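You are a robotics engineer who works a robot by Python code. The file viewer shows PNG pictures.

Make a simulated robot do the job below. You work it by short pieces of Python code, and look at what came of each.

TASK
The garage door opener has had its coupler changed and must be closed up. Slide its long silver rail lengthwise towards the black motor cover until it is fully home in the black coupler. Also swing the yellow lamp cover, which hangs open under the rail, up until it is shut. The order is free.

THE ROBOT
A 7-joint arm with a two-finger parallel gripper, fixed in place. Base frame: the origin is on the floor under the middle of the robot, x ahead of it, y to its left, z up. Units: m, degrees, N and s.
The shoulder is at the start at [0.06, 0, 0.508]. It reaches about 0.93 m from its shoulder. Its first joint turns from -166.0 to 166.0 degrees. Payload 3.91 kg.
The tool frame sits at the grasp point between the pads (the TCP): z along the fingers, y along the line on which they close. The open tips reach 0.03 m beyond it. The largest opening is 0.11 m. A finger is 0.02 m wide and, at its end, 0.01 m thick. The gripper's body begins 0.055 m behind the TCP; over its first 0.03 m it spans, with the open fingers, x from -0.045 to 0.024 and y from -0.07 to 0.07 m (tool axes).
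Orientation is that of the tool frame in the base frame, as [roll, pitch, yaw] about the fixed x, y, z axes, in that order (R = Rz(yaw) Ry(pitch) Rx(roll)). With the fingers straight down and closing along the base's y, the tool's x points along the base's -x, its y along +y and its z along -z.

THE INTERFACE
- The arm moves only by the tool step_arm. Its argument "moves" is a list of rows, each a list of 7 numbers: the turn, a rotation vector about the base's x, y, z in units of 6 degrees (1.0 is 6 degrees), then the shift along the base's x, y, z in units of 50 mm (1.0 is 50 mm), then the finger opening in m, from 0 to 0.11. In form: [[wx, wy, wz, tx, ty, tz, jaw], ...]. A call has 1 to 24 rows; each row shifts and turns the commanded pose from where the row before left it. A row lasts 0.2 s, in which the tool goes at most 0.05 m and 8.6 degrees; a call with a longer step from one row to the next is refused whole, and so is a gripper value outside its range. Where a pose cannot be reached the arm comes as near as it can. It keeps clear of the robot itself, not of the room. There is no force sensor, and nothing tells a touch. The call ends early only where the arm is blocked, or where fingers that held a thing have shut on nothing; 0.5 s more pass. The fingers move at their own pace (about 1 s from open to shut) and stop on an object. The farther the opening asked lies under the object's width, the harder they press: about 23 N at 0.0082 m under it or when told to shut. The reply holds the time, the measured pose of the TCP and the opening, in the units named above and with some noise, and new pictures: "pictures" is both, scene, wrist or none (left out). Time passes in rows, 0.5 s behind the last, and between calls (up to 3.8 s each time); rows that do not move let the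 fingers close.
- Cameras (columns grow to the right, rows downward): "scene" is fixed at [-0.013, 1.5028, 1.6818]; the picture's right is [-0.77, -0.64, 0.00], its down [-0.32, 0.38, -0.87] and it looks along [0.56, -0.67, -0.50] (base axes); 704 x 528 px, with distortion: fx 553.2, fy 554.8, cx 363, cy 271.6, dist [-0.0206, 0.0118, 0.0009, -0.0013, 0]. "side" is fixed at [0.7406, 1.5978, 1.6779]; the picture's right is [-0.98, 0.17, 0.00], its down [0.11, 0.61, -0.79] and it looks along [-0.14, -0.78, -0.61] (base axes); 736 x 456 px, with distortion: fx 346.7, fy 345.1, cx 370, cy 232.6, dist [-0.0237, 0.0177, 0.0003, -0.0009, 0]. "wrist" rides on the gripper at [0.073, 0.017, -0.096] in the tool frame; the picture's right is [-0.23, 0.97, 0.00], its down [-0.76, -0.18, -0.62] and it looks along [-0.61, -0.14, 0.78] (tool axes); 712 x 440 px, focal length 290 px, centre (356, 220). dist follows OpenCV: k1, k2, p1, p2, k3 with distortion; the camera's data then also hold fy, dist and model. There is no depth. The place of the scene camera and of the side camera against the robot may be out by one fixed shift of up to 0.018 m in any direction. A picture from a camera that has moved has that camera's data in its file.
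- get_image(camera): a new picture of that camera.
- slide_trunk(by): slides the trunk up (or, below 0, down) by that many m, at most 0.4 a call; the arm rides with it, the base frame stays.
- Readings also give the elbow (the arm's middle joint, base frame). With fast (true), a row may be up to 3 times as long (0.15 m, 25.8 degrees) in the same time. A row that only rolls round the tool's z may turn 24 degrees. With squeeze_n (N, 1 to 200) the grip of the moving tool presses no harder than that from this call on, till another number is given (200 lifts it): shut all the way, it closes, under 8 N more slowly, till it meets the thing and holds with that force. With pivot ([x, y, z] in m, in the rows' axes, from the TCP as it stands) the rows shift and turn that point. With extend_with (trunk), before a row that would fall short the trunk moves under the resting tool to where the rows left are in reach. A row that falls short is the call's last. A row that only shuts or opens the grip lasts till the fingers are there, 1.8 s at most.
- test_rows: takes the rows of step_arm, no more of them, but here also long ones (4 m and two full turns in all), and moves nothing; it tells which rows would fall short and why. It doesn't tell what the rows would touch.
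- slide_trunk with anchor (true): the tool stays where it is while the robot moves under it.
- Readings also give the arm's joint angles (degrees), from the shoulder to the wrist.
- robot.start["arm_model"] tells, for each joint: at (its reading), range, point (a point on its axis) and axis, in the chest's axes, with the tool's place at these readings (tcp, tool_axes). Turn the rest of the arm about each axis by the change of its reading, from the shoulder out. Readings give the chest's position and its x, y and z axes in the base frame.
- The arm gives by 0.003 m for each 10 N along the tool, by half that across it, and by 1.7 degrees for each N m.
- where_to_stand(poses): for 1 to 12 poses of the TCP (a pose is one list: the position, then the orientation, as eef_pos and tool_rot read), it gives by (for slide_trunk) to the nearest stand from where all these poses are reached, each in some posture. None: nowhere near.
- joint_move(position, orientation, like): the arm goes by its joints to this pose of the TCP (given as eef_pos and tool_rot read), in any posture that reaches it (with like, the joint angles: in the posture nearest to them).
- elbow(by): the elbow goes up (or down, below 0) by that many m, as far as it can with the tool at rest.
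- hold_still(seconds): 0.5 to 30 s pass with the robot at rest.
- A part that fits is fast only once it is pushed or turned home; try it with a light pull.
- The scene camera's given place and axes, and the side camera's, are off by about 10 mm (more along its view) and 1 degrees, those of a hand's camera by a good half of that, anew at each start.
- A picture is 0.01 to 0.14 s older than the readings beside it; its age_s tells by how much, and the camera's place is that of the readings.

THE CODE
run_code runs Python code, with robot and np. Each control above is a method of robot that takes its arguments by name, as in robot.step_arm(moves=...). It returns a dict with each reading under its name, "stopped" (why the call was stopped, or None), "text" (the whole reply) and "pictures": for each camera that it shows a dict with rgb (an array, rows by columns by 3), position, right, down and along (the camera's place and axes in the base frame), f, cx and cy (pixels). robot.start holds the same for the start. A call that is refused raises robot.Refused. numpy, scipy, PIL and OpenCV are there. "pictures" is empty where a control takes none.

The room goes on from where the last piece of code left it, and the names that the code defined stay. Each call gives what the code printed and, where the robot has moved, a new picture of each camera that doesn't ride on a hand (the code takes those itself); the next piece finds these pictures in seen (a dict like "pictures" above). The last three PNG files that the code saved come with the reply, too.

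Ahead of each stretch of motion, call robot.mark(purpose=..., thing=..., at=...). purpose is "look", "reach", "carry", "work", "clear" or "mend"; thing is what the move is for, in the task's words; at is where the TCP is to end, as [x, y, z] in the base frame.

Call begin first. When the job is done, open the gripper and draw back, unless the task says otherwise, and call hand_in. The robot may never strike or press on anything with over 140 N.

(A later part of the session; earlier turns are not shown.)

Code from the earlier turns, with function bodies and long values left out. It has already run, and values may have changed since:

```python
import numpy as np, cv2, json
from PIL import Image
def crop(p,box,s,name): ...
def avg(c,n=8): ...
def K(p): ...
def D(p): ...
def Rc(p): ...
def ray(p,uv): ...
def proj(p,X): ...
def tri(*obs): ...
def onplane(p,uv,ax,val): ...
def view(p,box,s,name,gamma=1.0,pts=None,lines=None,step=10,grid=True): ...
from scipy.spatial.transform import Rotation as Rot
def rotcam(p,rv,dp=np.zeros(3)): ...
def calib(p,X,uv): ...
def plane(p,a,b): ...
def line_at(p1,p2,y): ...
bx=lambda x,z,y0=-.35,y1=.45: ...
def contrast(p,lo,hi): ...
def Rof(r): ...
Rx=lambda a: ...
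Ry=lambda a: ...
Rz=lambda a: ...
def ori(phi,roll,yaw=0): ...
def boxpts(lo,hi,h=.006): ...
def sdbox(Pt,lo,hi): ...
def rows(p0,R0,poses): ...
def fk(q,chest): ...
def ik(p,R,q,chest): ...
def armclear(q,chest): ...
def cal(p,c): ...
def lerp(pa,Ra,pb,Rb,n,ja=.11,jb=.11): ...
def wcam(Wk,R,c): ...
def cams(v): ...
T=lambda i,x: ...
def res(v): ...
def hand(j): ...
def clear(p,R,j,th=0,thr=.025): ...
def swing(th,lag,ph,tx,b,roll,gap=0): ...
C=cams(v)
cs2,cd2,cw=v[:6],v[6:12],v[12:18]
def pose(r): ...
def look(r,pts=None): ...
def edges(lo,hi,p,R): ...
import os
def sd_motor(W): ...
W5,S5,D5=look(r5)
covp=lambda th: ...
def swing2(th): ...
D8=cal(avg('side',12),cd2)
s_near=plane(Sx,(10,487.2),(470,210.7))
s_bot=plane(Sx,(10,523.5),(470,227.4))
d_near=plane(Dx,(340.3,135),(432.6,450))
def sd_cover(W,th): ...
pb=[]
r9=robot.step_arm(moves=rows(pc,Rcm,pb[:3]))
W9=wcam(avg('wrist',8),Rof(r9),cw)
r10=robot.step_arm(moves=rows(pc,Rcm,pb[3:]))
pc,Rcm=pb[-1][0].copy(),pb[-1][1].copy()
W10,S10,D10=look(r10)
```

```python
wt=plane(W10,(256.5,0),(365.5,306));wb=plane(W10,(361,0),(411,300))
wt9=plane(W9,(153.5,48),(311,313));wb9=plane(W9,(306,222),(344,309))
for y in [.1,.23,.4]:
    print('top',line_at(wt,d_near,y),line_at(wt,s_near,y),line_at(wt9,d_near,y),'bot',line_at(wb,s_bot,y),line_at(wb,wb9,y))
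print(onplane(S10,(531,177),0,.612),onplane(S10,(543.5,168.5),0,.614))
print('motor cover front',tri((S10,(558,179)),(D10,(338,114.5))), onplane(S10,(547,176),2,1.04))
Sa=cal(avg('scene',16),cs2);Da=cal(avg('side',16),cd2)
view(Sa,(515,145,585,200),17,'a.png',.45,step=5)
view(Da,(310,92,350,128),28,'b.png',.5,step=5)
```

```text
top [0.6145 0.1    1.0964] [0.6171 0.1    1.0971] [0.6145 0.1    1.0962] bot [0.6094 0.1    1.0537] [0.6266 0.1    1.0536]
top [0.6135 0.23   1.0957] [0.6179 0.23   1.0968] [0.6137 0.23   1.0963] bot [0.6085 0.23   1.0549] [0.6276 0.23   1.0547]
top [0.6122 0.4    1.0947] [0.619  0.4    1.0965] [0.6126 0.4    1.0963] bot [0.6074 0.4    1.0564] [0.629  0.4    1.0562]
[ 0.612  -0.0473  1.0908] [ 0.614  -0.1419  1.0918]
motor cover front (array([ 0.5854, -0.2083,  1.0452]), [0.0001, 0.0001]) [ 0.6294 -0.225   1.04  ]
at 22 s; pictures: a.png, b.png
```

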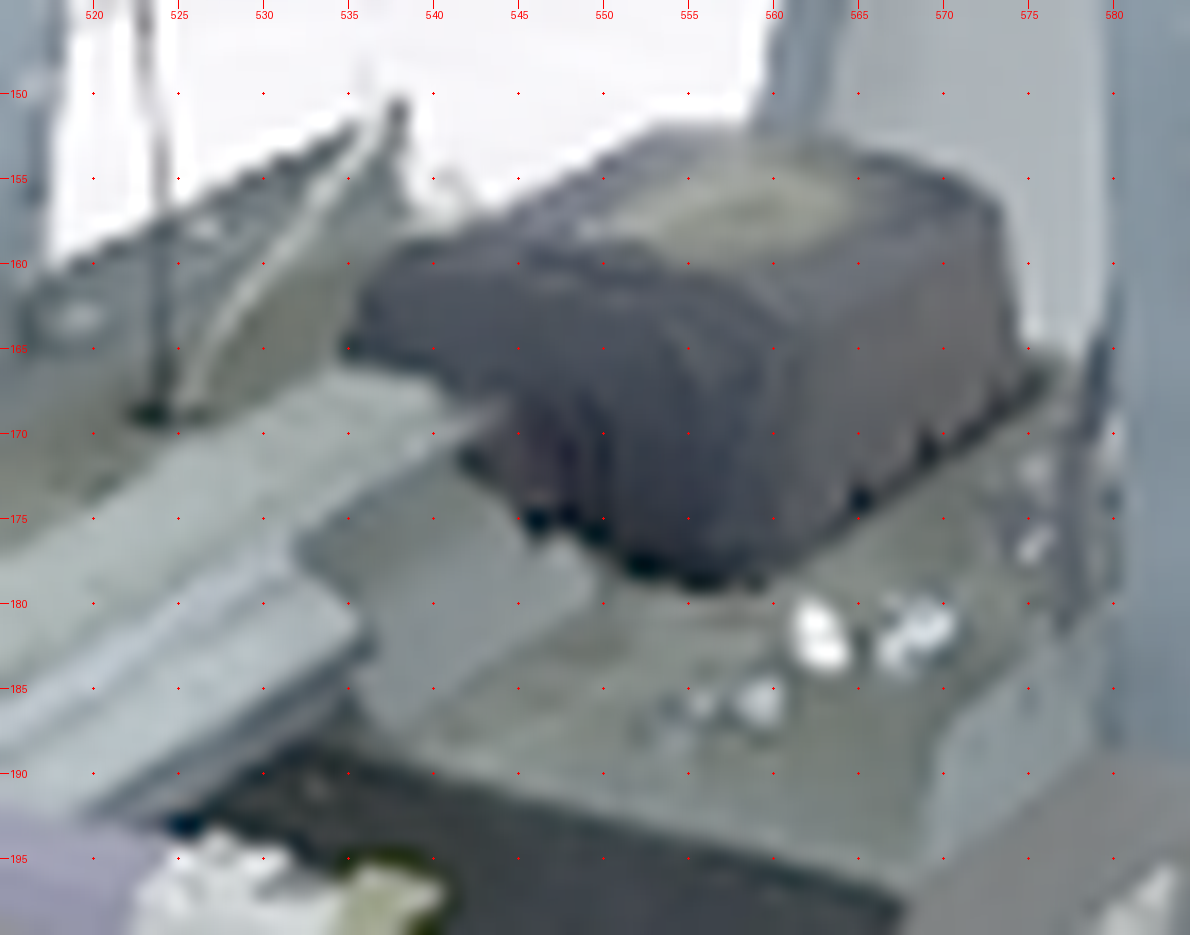

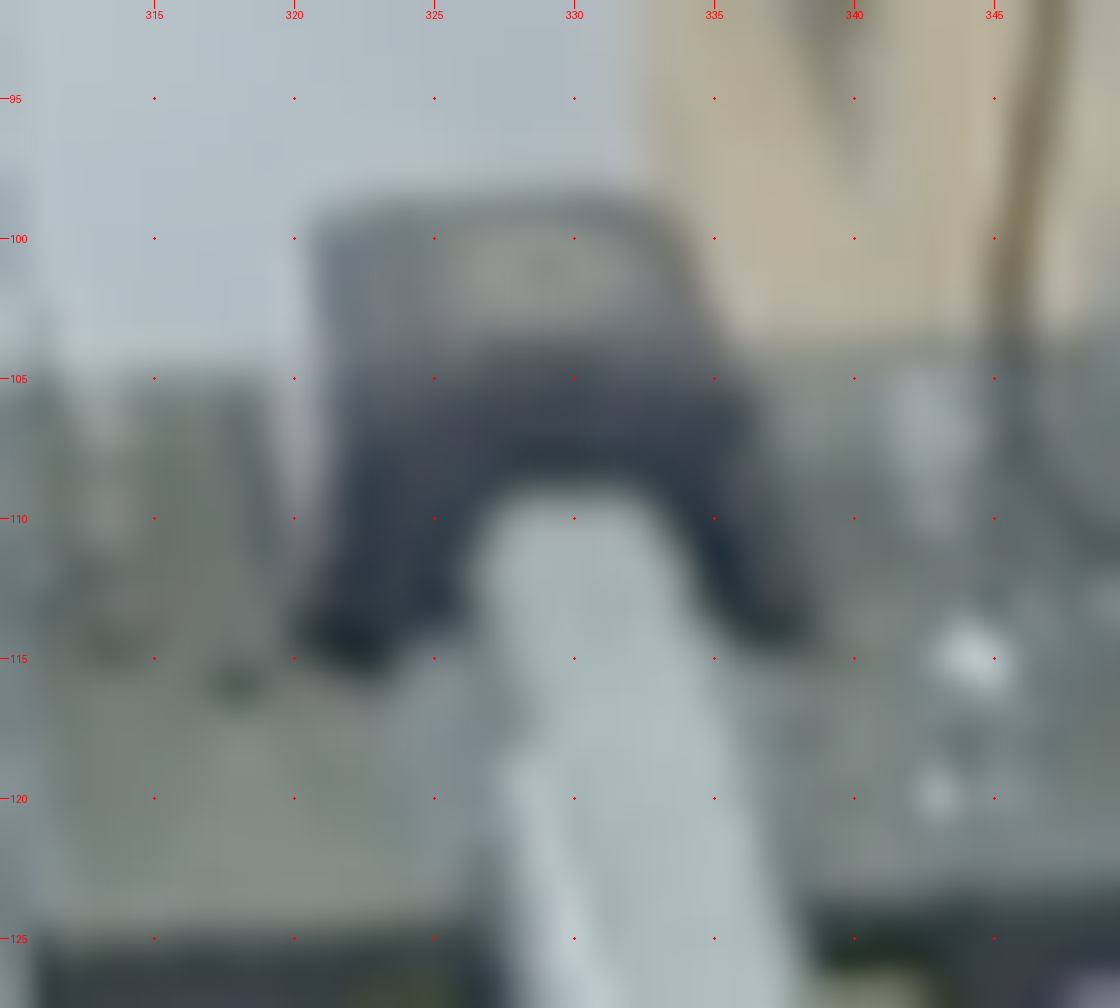

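```python
pa=[(pc+[.028,0,.001],Rcm,.095),(pc+[.052,0,.002],Rcm,.08),(pc+[.067,0,.002],Rcm,.068),(pc+[.067,0,.002],Rcm,0.0)]
r11=robot.step_arm(moves=rows(pc,Rcm,pa));print(r11['text'])
pc=pa[-1][0].copy();p11,R11=pose(r11);print(p11-pc,np.degrees(Rot.from_matrix(Rcm.T@R11).as_rotvec()))
W11,S11,D11=look(r11)
view(S11,(400,140,630,310),5.5,'b.png',.6)
```

```text
t: 23.8
eef_pos: [0.6211, 0.2317, 1.0777]
tool_rot: [-90.0, -0.1, -89.9]
opening: 0.044
joint angles: [95.1, -17.2, 108.2, 70.7, -37.8, 21.9, -37.4]
elbow: [0.1054, 0.117, 0.9668]
joints allow a turn about the tool's z of: [280.0, -150.0]
trunk travel left (down, up): [-0.165, 0.025]
chest position: [0.0, 0.0024, 0.6091]
chest axes: [[1.0, 0.0, -0.001], [0.0, 1.0, -0.0023], [0.001, 0.0023, 1.0]]
[-0.0012  0.0017  0.0039] [ 0.0001 -0.1    -0.1   ]
at 24 s; pictures: scene, side, a.png, c.png, b.png
```

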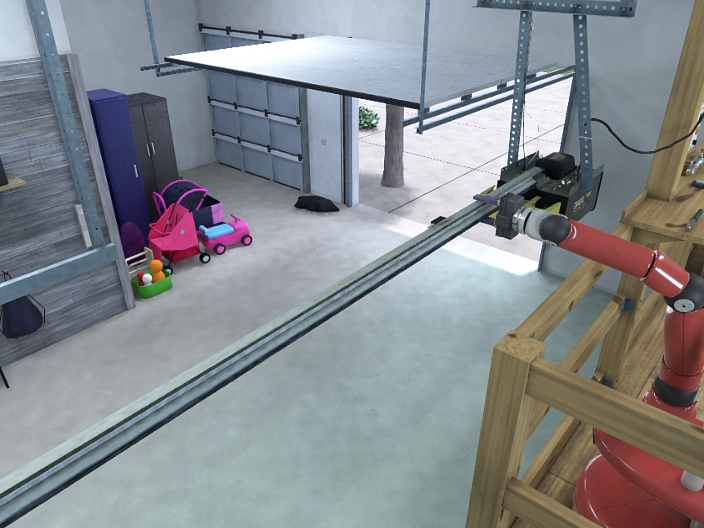

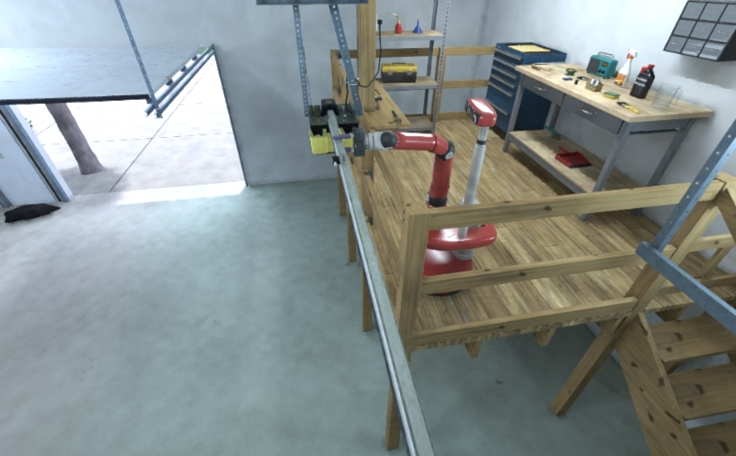

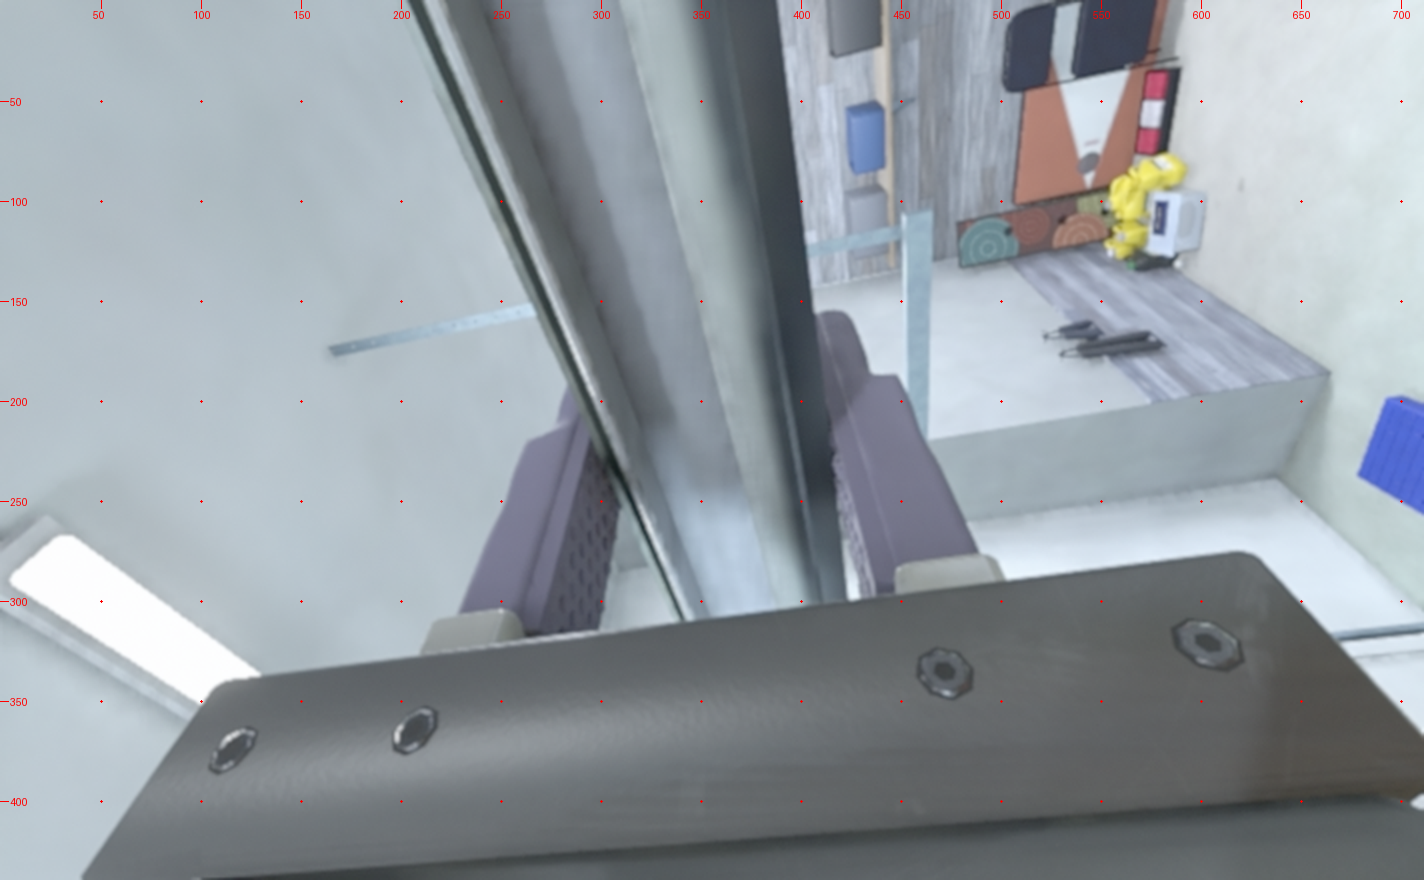

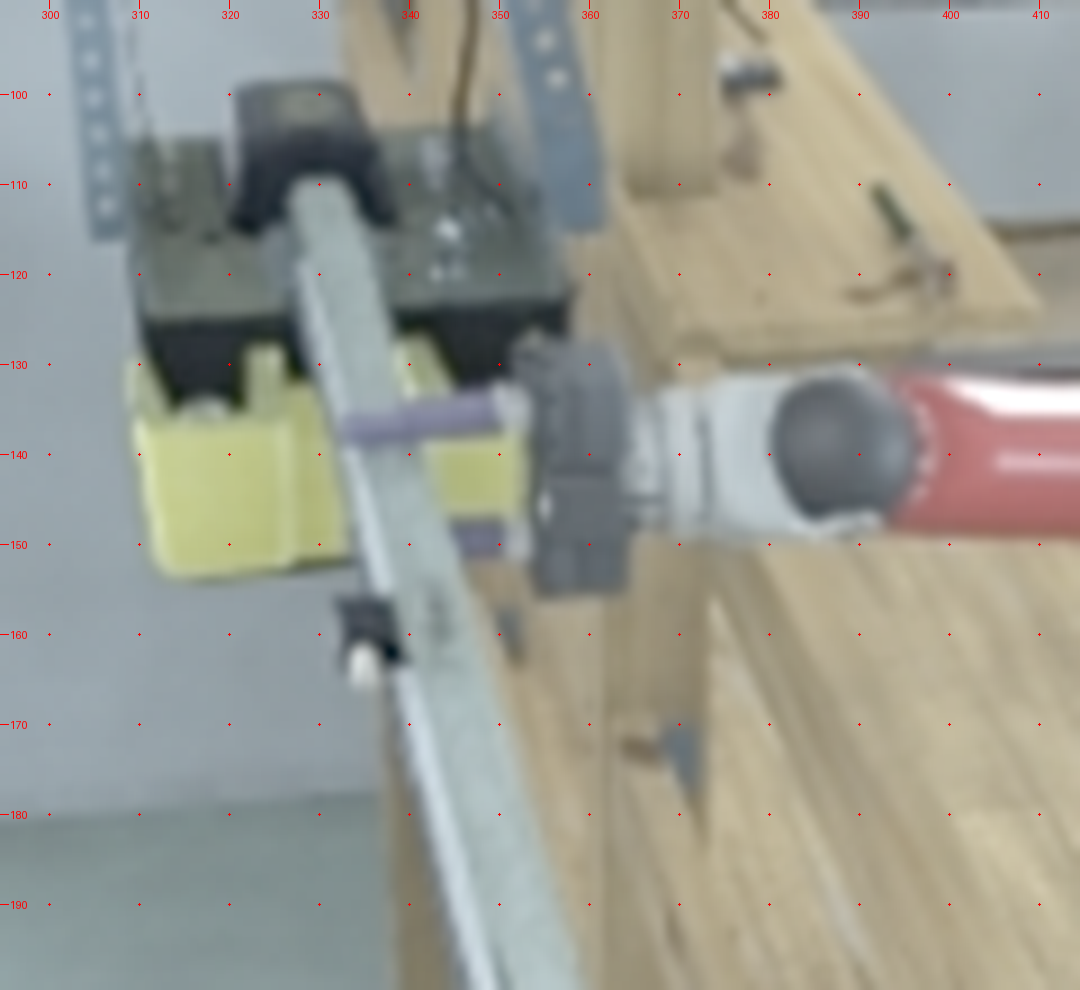

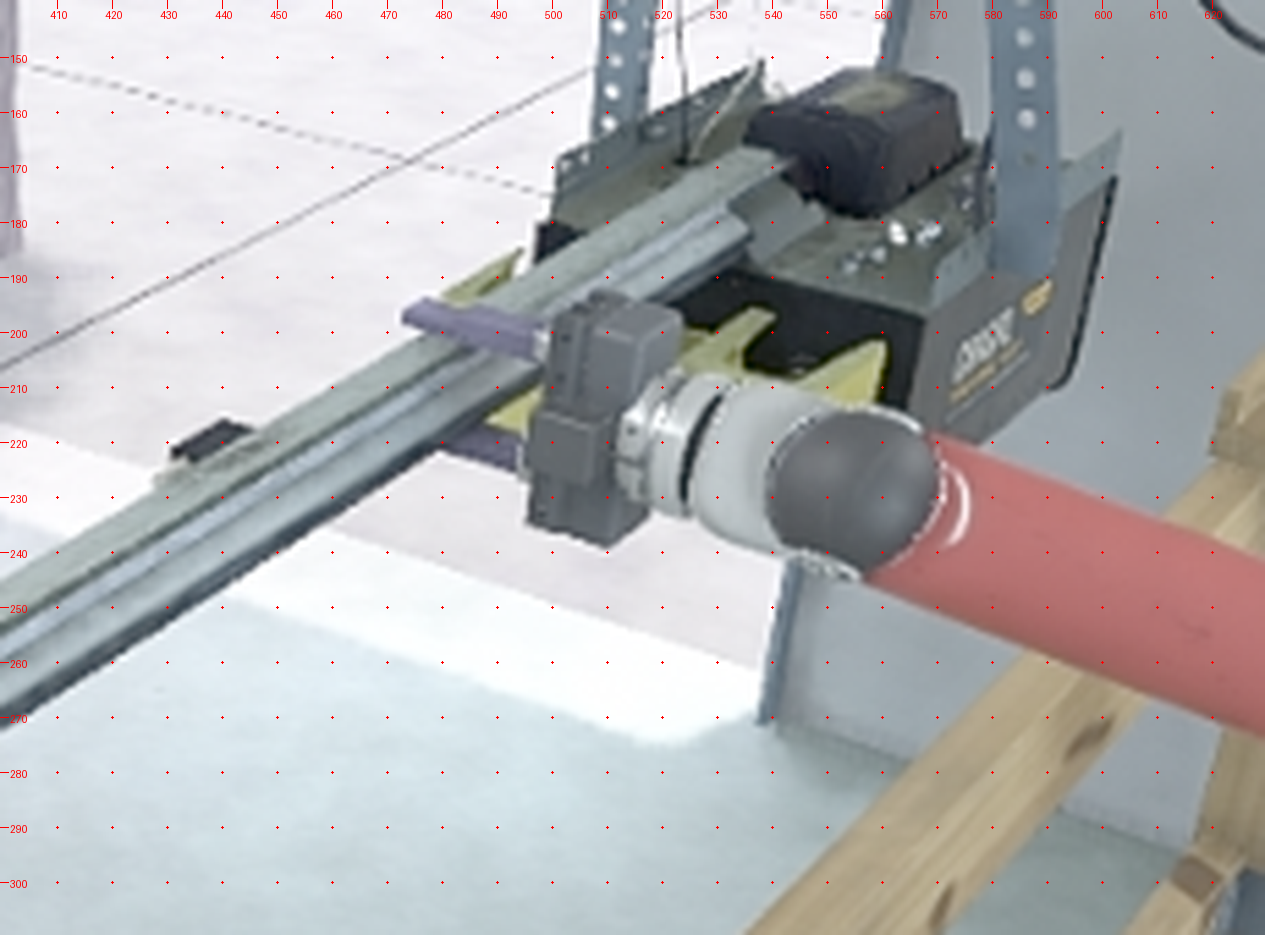

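```python
from scipy.ndimage import map_coordinates
def travel(Snew,Dnew):
    out=[]
    G=np.stack(np.meshgrid(np.linspace(.62,.672,27),np.linspace(.355,.45,60),[1.093],indexing='ij'),-1).reshape(-1,3)
    for A,B in [(Sa,Snew),(Da,Dnew)]:
        smp=lambda P_,X:map_coordinates(P_['rgb'].mean(2),proj(P_,X)[:,::-1].T,order=1)
        a=smp(A,G);ds=np.arange(-.01,.12,.0005);cc=[np.corrcoef(a,smp(B,G-[0,d,0]))[0,1] for d in ds]
        out.append((round(ds[np.argmax(cc)],4),round(max(cc),3)))
    return out
robot.mark(purpose='work',thing='long silver rail',at=[0.622,0.19,1.077])
pa=[(pc+[0,-d,.002],Rcm,0.0) for d in [.005,.013,.022,.031,.04]]
r12=robot.step_arm(moves=rows(pc,Rcm,pa));print(r12['text'])
pc=pa[-1][0].copy();p12,R12=pose(r12);print(p12-pc,p12-p11,np.degrees(Rot.from_matrix(Rcm.T@R12).as_rotvec()))
W12,S12,D12=look(r12);print(travel(S12,D12))
view(S12,(400,140,630,310),5.5,'b.png',.6)
view(S12,(515,145,585,200),17,'a.png',.45,step=5)
```

```text
t: 25.2
eef_pos: [0.6226, 0.2015, 1.0791]
tool_rot: [-90.0, 0.1, -88.8]
opening: 0.0438
joint angles: [91.8, -12.8, 104.9, 74.6, -40.0, 18.8, -38.6]
elbow: [0.098, 0.0916, 0.9722]
joints allow a turn about the tool's z of: [290.0, -150.0]
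trunk travel left (down, up): [-0.165, 0.025]
chest position: [0.0013, 0.0032, 0.6097]
chest axes: [[1.0, 0.0004, -0.0017], [-0.0004, 1.0, -0.0053], [0.0017, 0.0053, 1.0]]
[-0.      0.0103  0.0034] [ 0.0012 -0.0314  0.0015] [-0.001 -1.2    0.1  ]
[(np.float64(0.0295), np.float64(0.986)), (np.float64(0.0295), np.float64(0.961))]
at 25 s; pictures: scene, side, c.png, b.png, a.png
```

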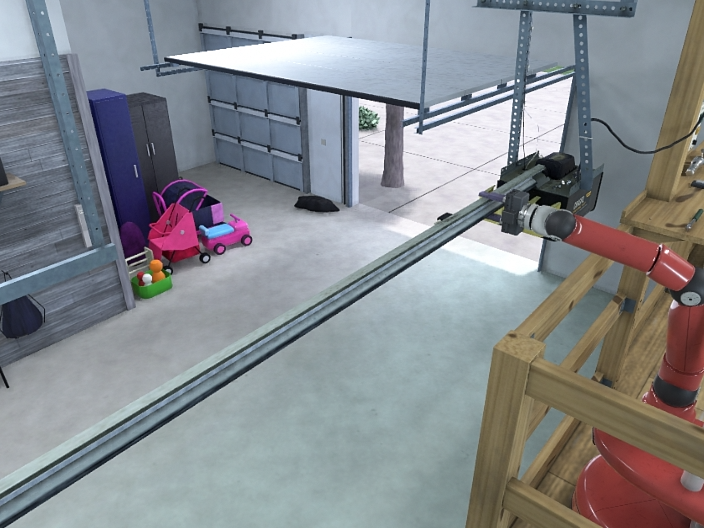

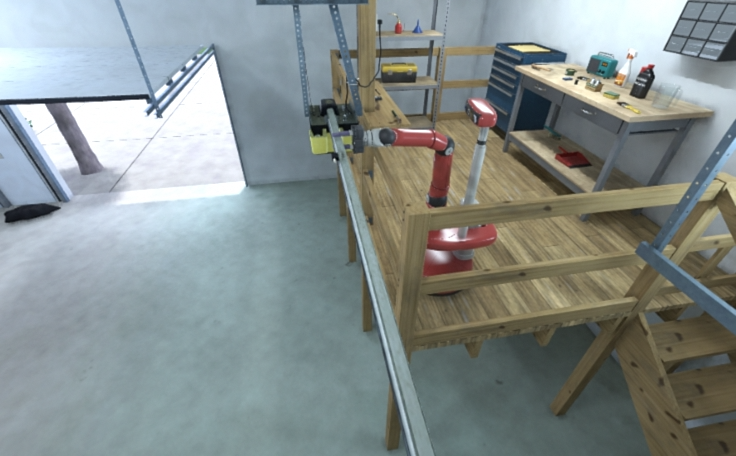

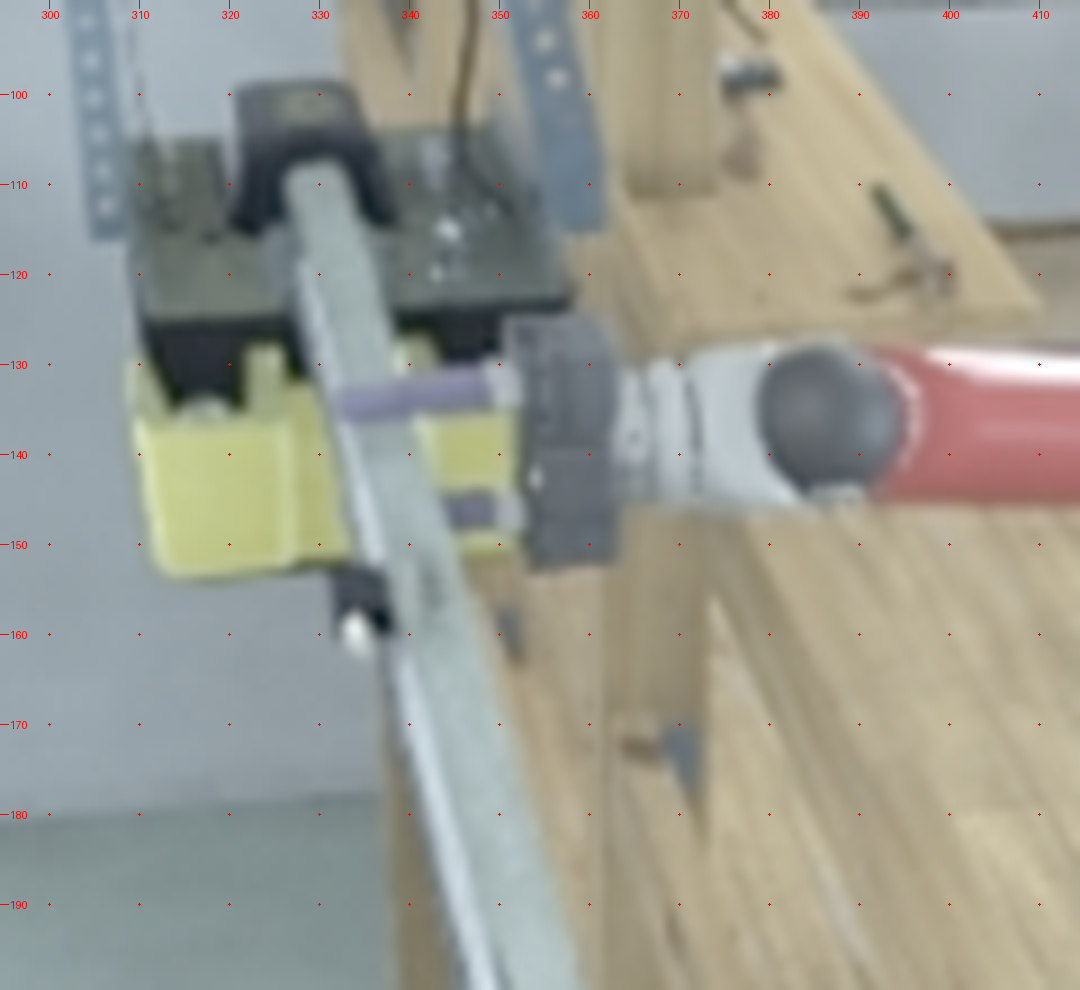

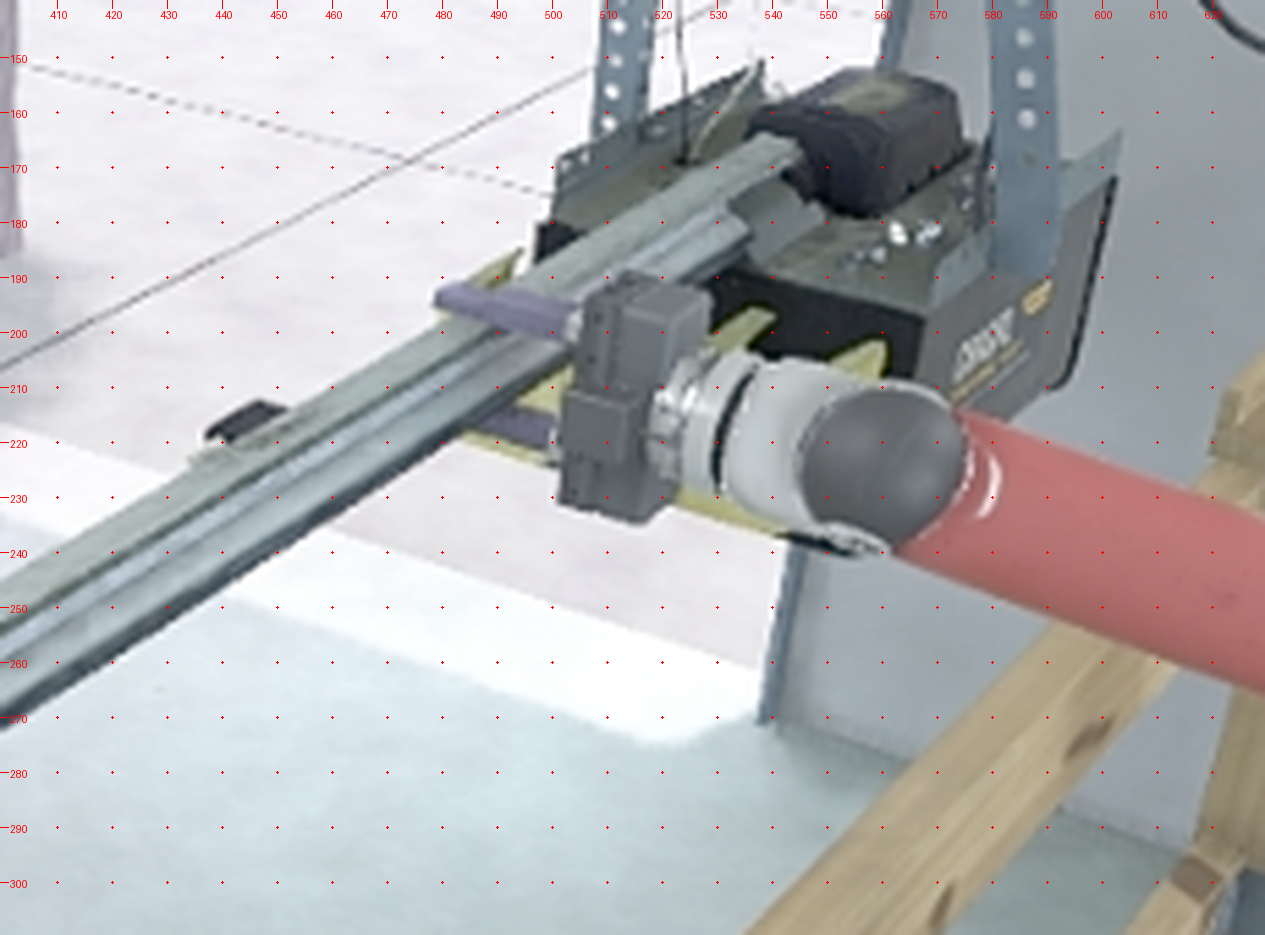

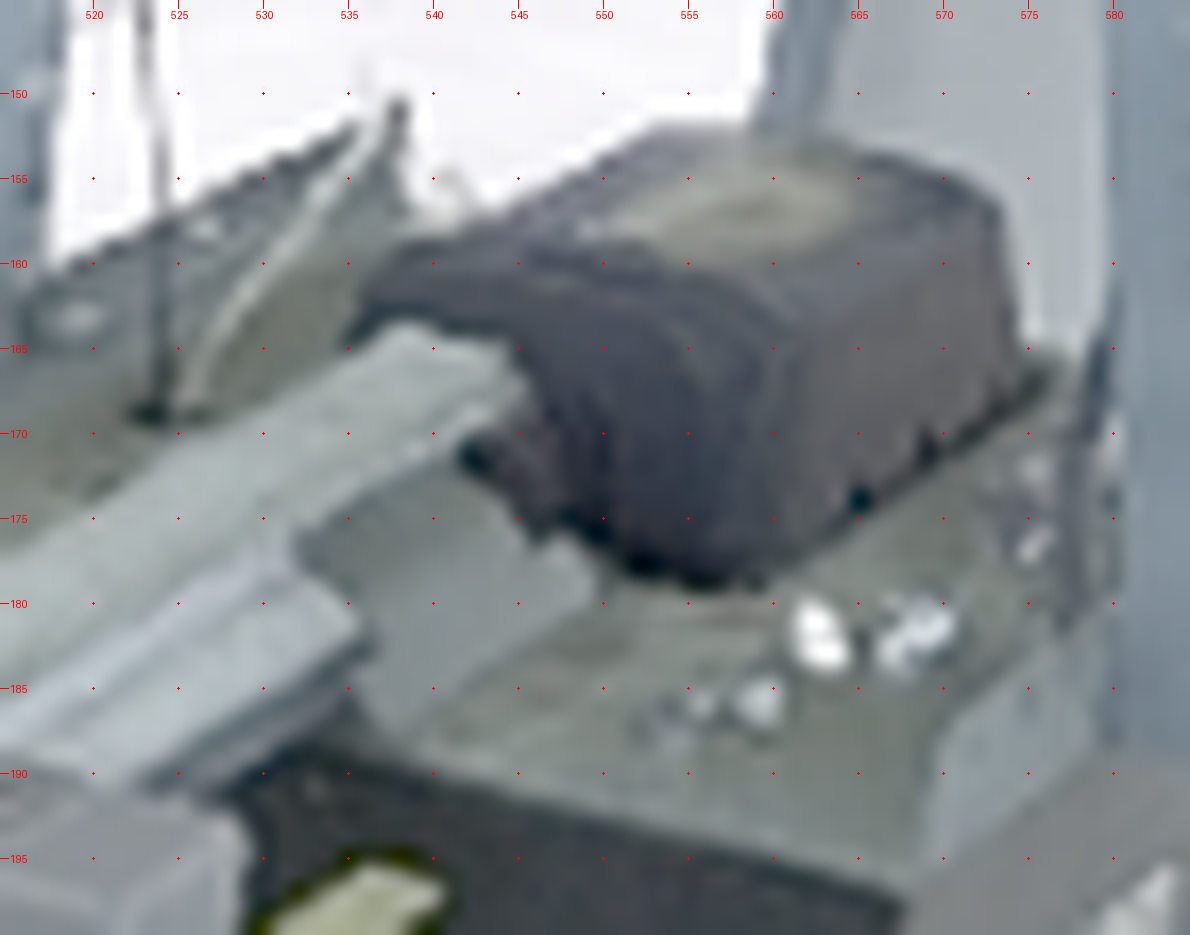

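```python
pa=[(pc+[0,-d,.001],Rcm,0.0) for d in [.004,.008,.012]]
r13=robot.step_arm(moves=rows(pc,Rcm,pa));print(r13['text'])
pc=pa[-1][0].copy();p13,R13=pose(r13);print(p13-pc,p13-p11,np.degrees(Rot.from_matrix(Rcm.T@R13).as_rotvec()))
W13,S13,D13=look(r13);print(travel(S13,D13))
view(S13,(400,140,630,310),5.5,'b.png',.6)
view(S13,(515,145,585,200),17,'a.png',.45,step=5)
```

```text
t: 26.2
eef_pos: [0.6214, 0.1934, 1.0787]
tool_rot: [-89.9, -0.1, -88.6]
opening: 0.0438
joint angles: [90.3, -11.5, 103.4, 75.7, -40.9, 18.0, -38.7]
elbow: [0.0971, 0.0852, 0.9762]
joints allow a turn about the tool's z of: [290.0, -150.0]
trunk travel left (down, up): [-0.165, 0.025]
chest position: [-0.0006, 0.0038, 0.6101]
chest axes: [[1.0, 0.0005, -0.0014], [-0.0005, 1.0, -0.0067], [0.0014, 0.0067, 1.0]]
[-0.0017  0.0137  0.0023] [-0.0004 -0.04    0.0015] [ 0.1012 -1.4001 -0.0988]
[(np.float64(0.0295), np.float64(0.986)), (np.float64(0.0295), np.float64(0.96))]
at 26 s; pictures: scene, side, c.png, b.png, a.png
```

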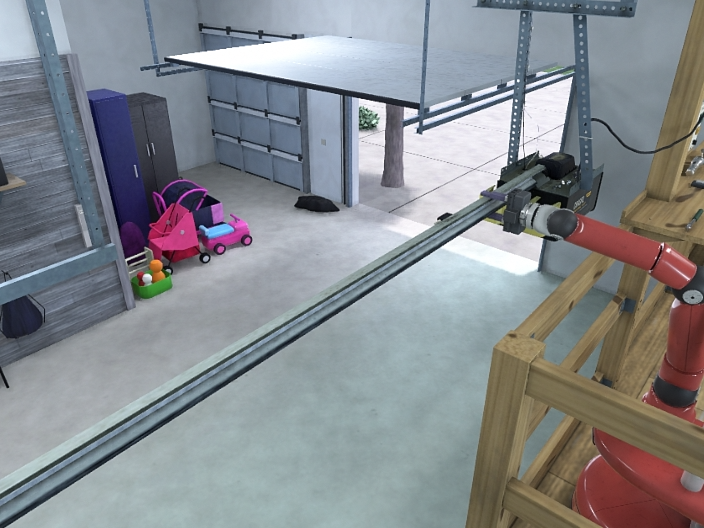

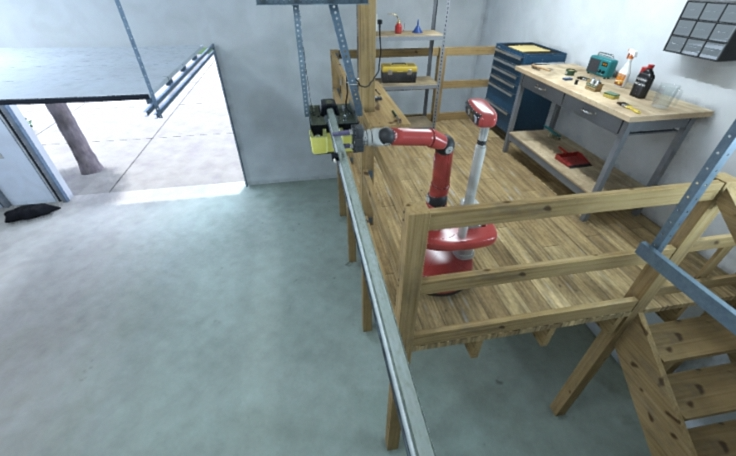

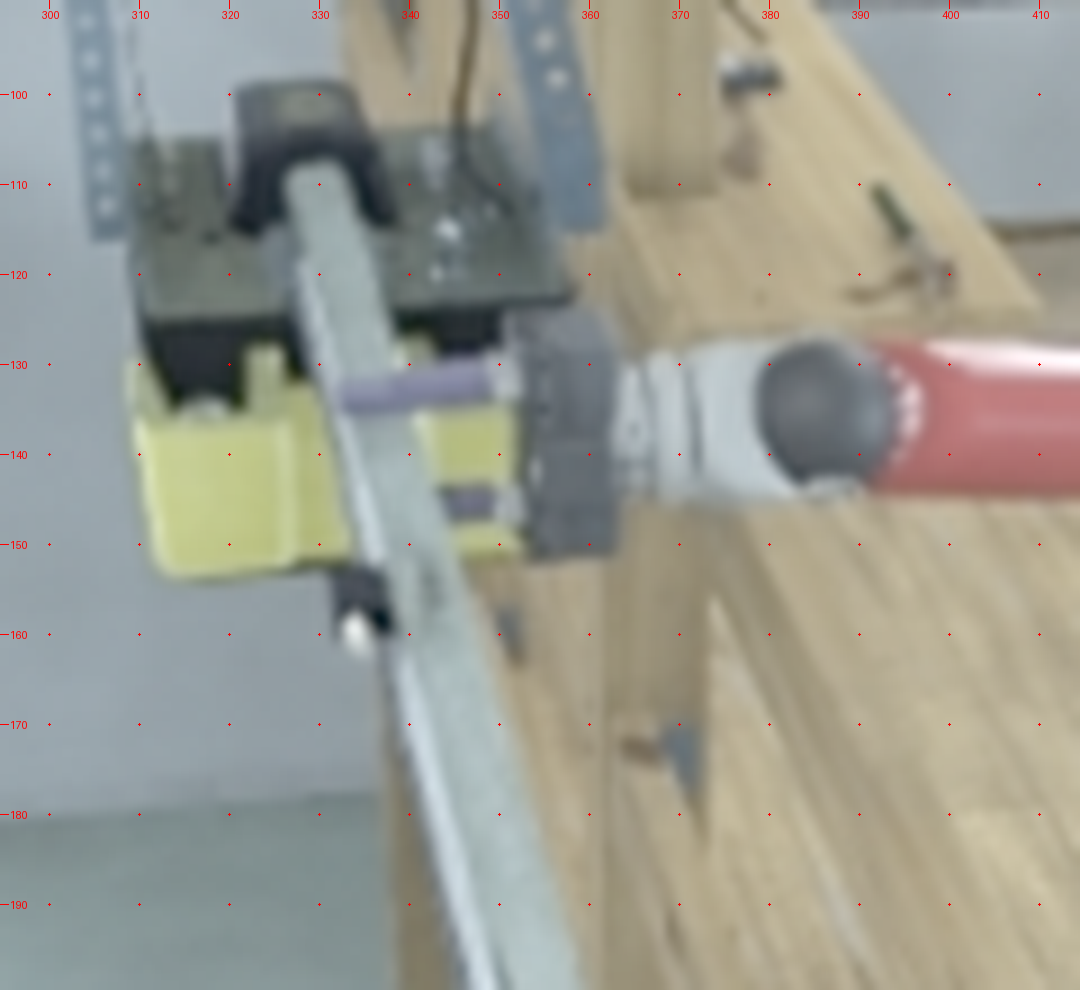

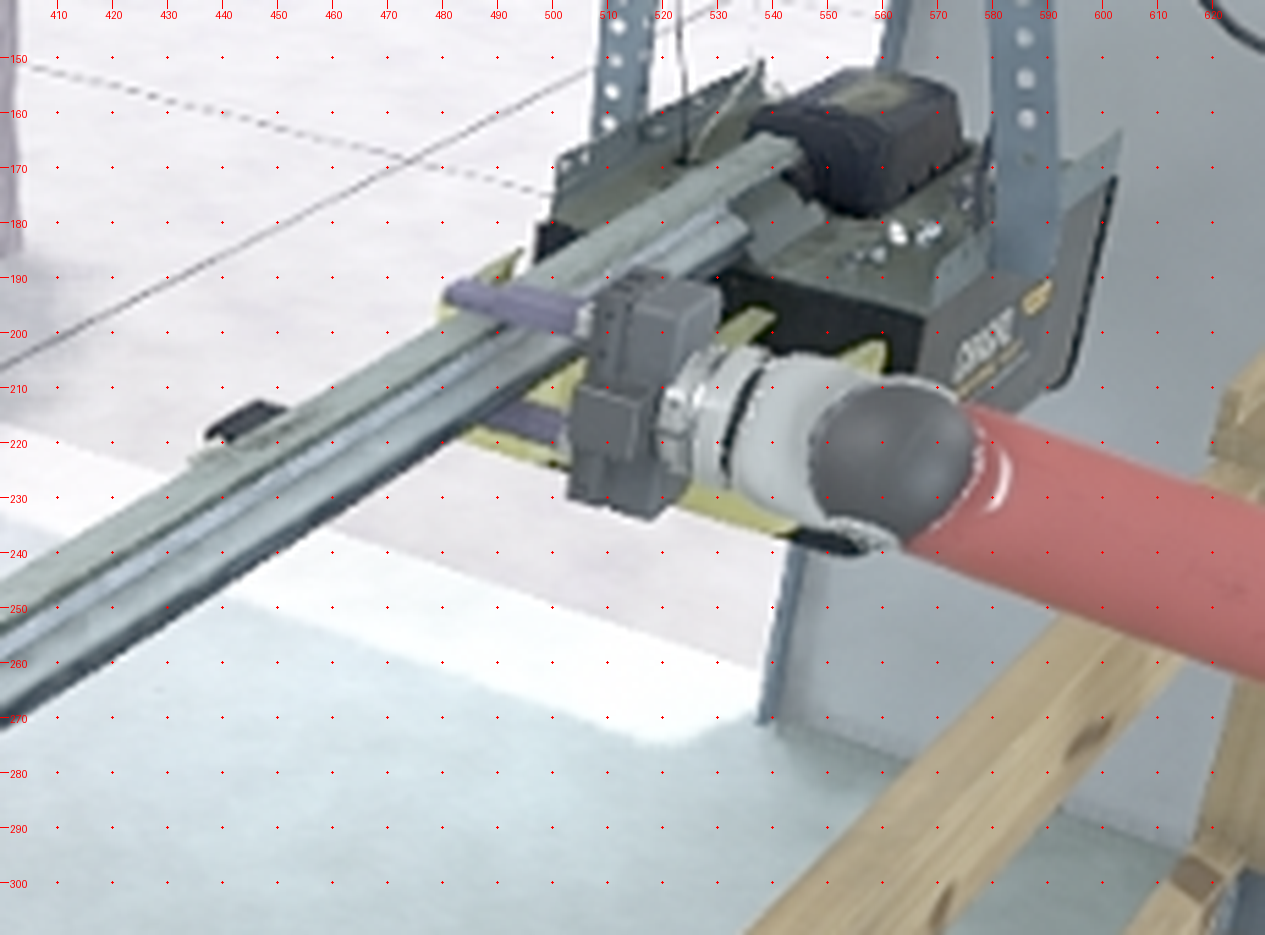

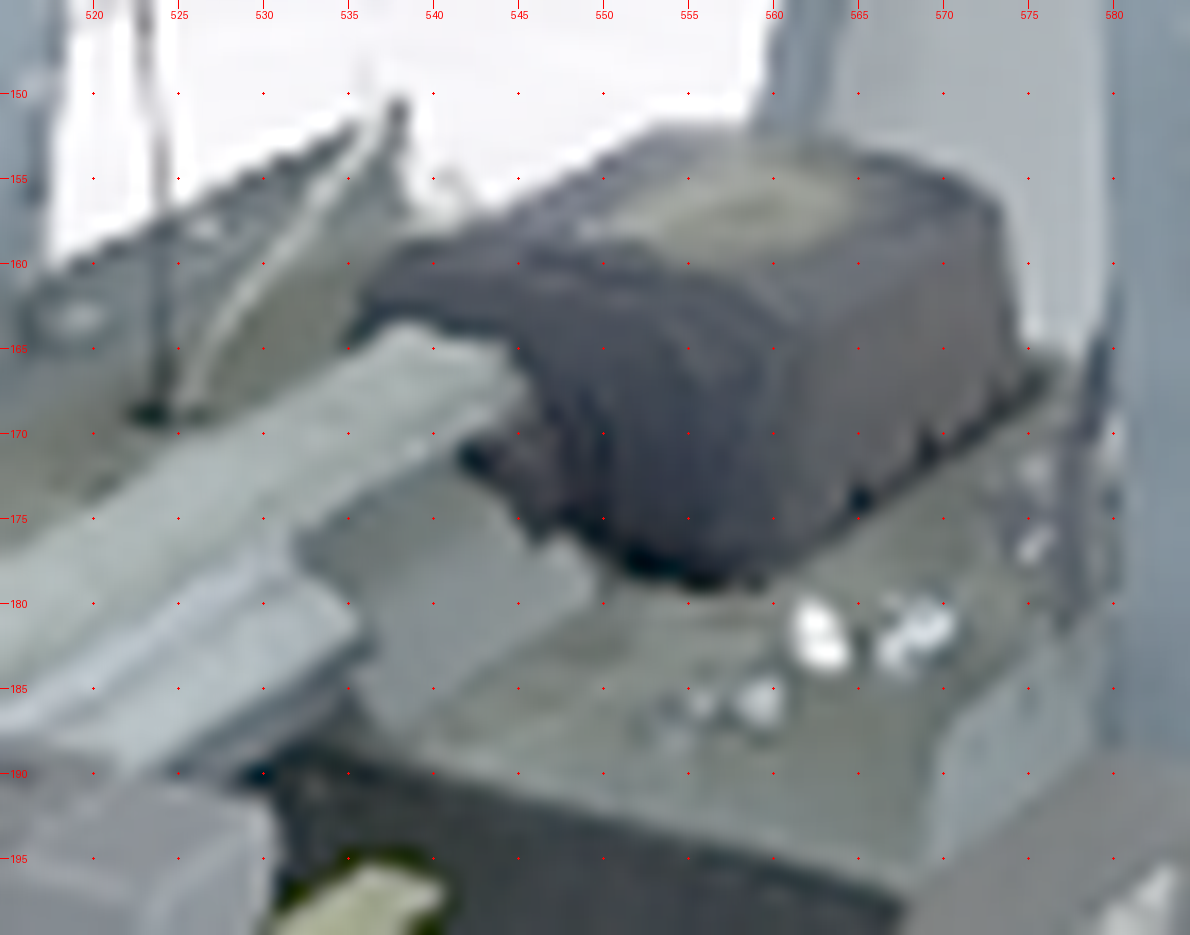

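```python
Sb=cal(avg('scene',24),cs2);Db=cal(avg('side',24),cd2)
ys=[-.145,-.175,-.21];ax_=np.array([[.627,y,1.077] for y in ys]);print(proj(Sb,ax_),proj(Db,ax_))
print('end before',tri((Sa,(537.5,166.3)),(Da,(330,108.8))),'after',tri((Sb,(541.5,164)),(Db,(329.6,107.2))))
M=Image.new('RGB',(1400,1120))
for i,P_ in enumerate([Sa,Sb]):
    view(contrast(P_,0,70),(528,155,563,183),20,'t.png',.8,step=5,pts=ax_);M.paste(Image.open('t.png'),(700*i,0))
for i,P_ in enumerate([Da,Db]):
    view(contrast(P_,0,90),(312,95,347,123),20,'t.png',.8,step=5,pts=ax_);M.paste(Image.open('t.png'),(700*i,560))
os.remove('t.png');M.save('a.png')
```

```text
[[539.274  171.8079]
 [543.2328 169.3669]
 [547.7381 166.5889]] [[330.6666 112.964 ]
 [330.161  110.9767]
 [329.5878 108.7241]]
end before (array([ 0.6299, -0.1304,  1.1006]), [0.0021, 0.0021]) after (array([ 0.6296, -0.1595,  1.0998]), [0.0014, 0.0014])
at 26 s; pictures: a.png
```

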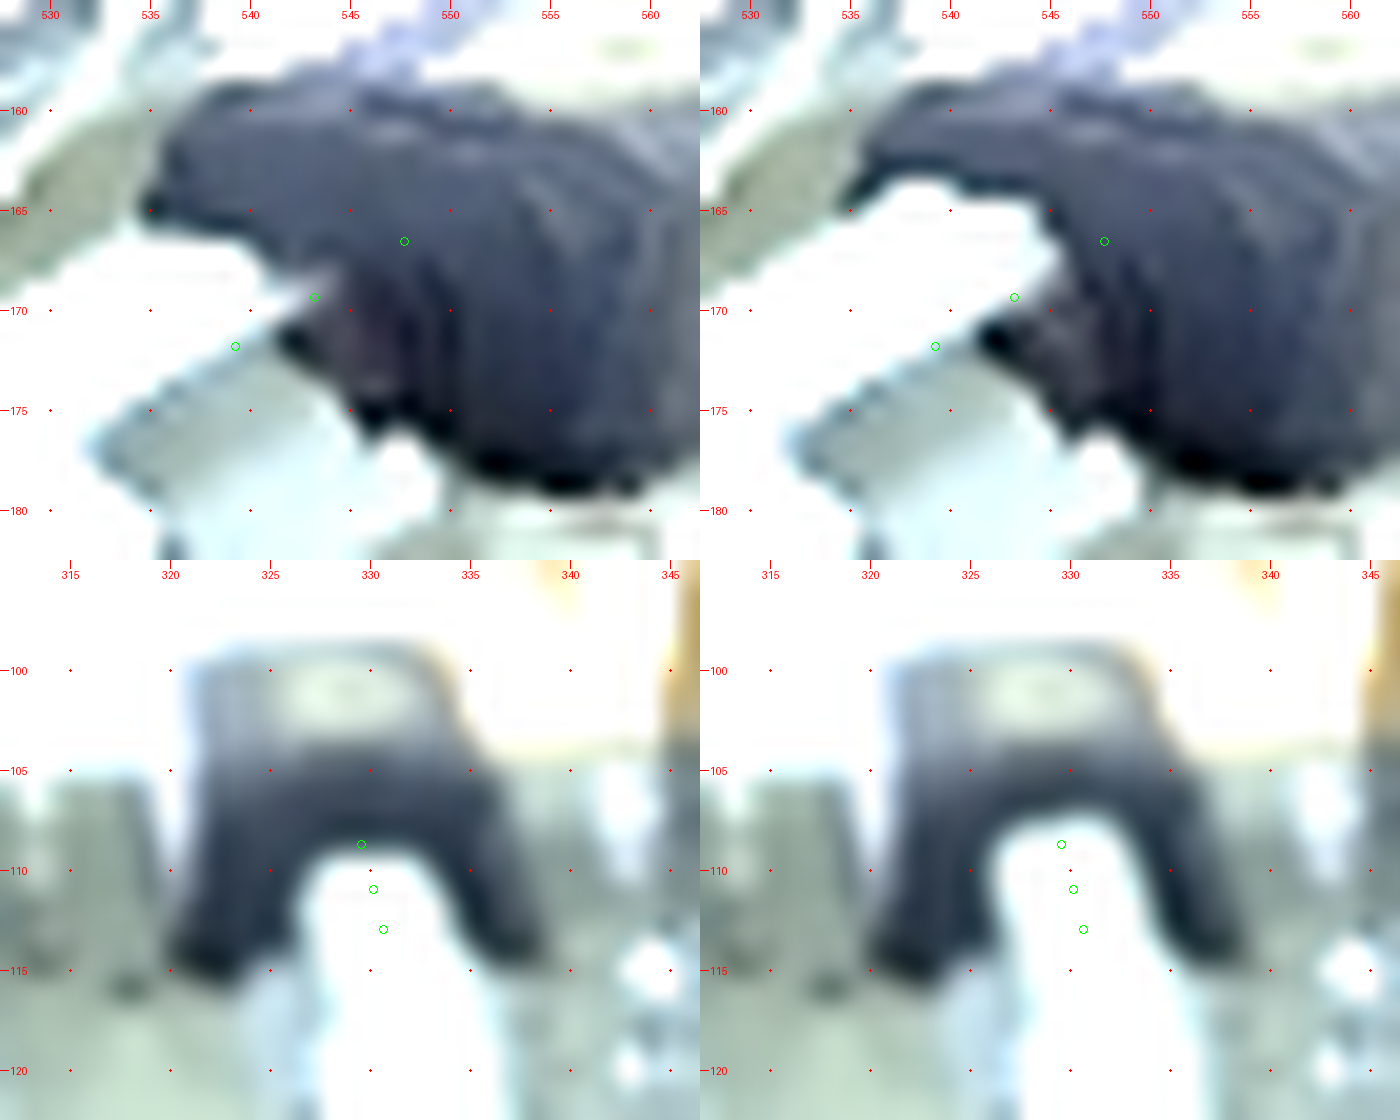

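```python
pa=[(pc+[0,.007,0],Rcm,0.0),(pc+[0,.007,0],Rcm,0.09),(pc+[-.025,.007,0],Rcm,0.10),(pc+[-.065,.007,0],Rcm,0.11),(pc+[-.10,.007,0],Rcm,0.11),(pc+[-.125,.007,0],Rcm,0.11)]
rw=rows(pc,Rcm,pa);t=robot.test_rows(moves=rw);print(t['text'])
if t['text'].startswith('every'):
    robot.mark(purpose='clear',thing='long silver rail',at=[float(x) for x in pa[-1][0]])
    r14=robot.step_arm(moves=rw);print(r14['text']);pc=pa[-1][0].copy()
    W14,S14,D14=look(r14);print(travel(S14,D14))
    view(S14,(400,140,630,310),5.5,'b.png',.6)
    sl=(slice(124,156),slice(307,328))
    print('cover shift px',cv2.phaseCorrelate(D8['rgb'].mean(2)[sl].copy(),D14['rgb'].mean(2)[sl].copy()),np.abs(D8['rgb'][sl]-D14['rgb'][sl]).mean())
```

```text
every row is in reach
t: 28.4
eef_pos: [0.4965, 0.1843, 1.0787]
tool_rot: [-90.0, -0.1, -90.3]
opening: 0.1094
joint angles: [29.0, -20.8, 45.0, 92.3, -41.2, 21.2, -35.8]
elbow: [-0.0218, 0.0755, 0.97]
joints allow a turn about the tool's z of: [0.0, -150.0]
trunk travel left (down, up): [-0.165, 0.025]
chest position: [-0.0004, 0.001, 0.6107]
chest axes: [[1.0, -0.0001, -0.0002], [0.0001, 1.0, -0.0022], [0.0002, 0.0022, 1.0]]
[(np.float64(0.0295), np.float64(0.986)), (np.float64(0.0295), np.float64(0.96))]
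cover shift px ((0.019135052822798926, 0.09840736704471986), 0.9751847191908288) 3.368468915343916
at 28 s; pictures: scene, side, a.png, c.png, b.png
```

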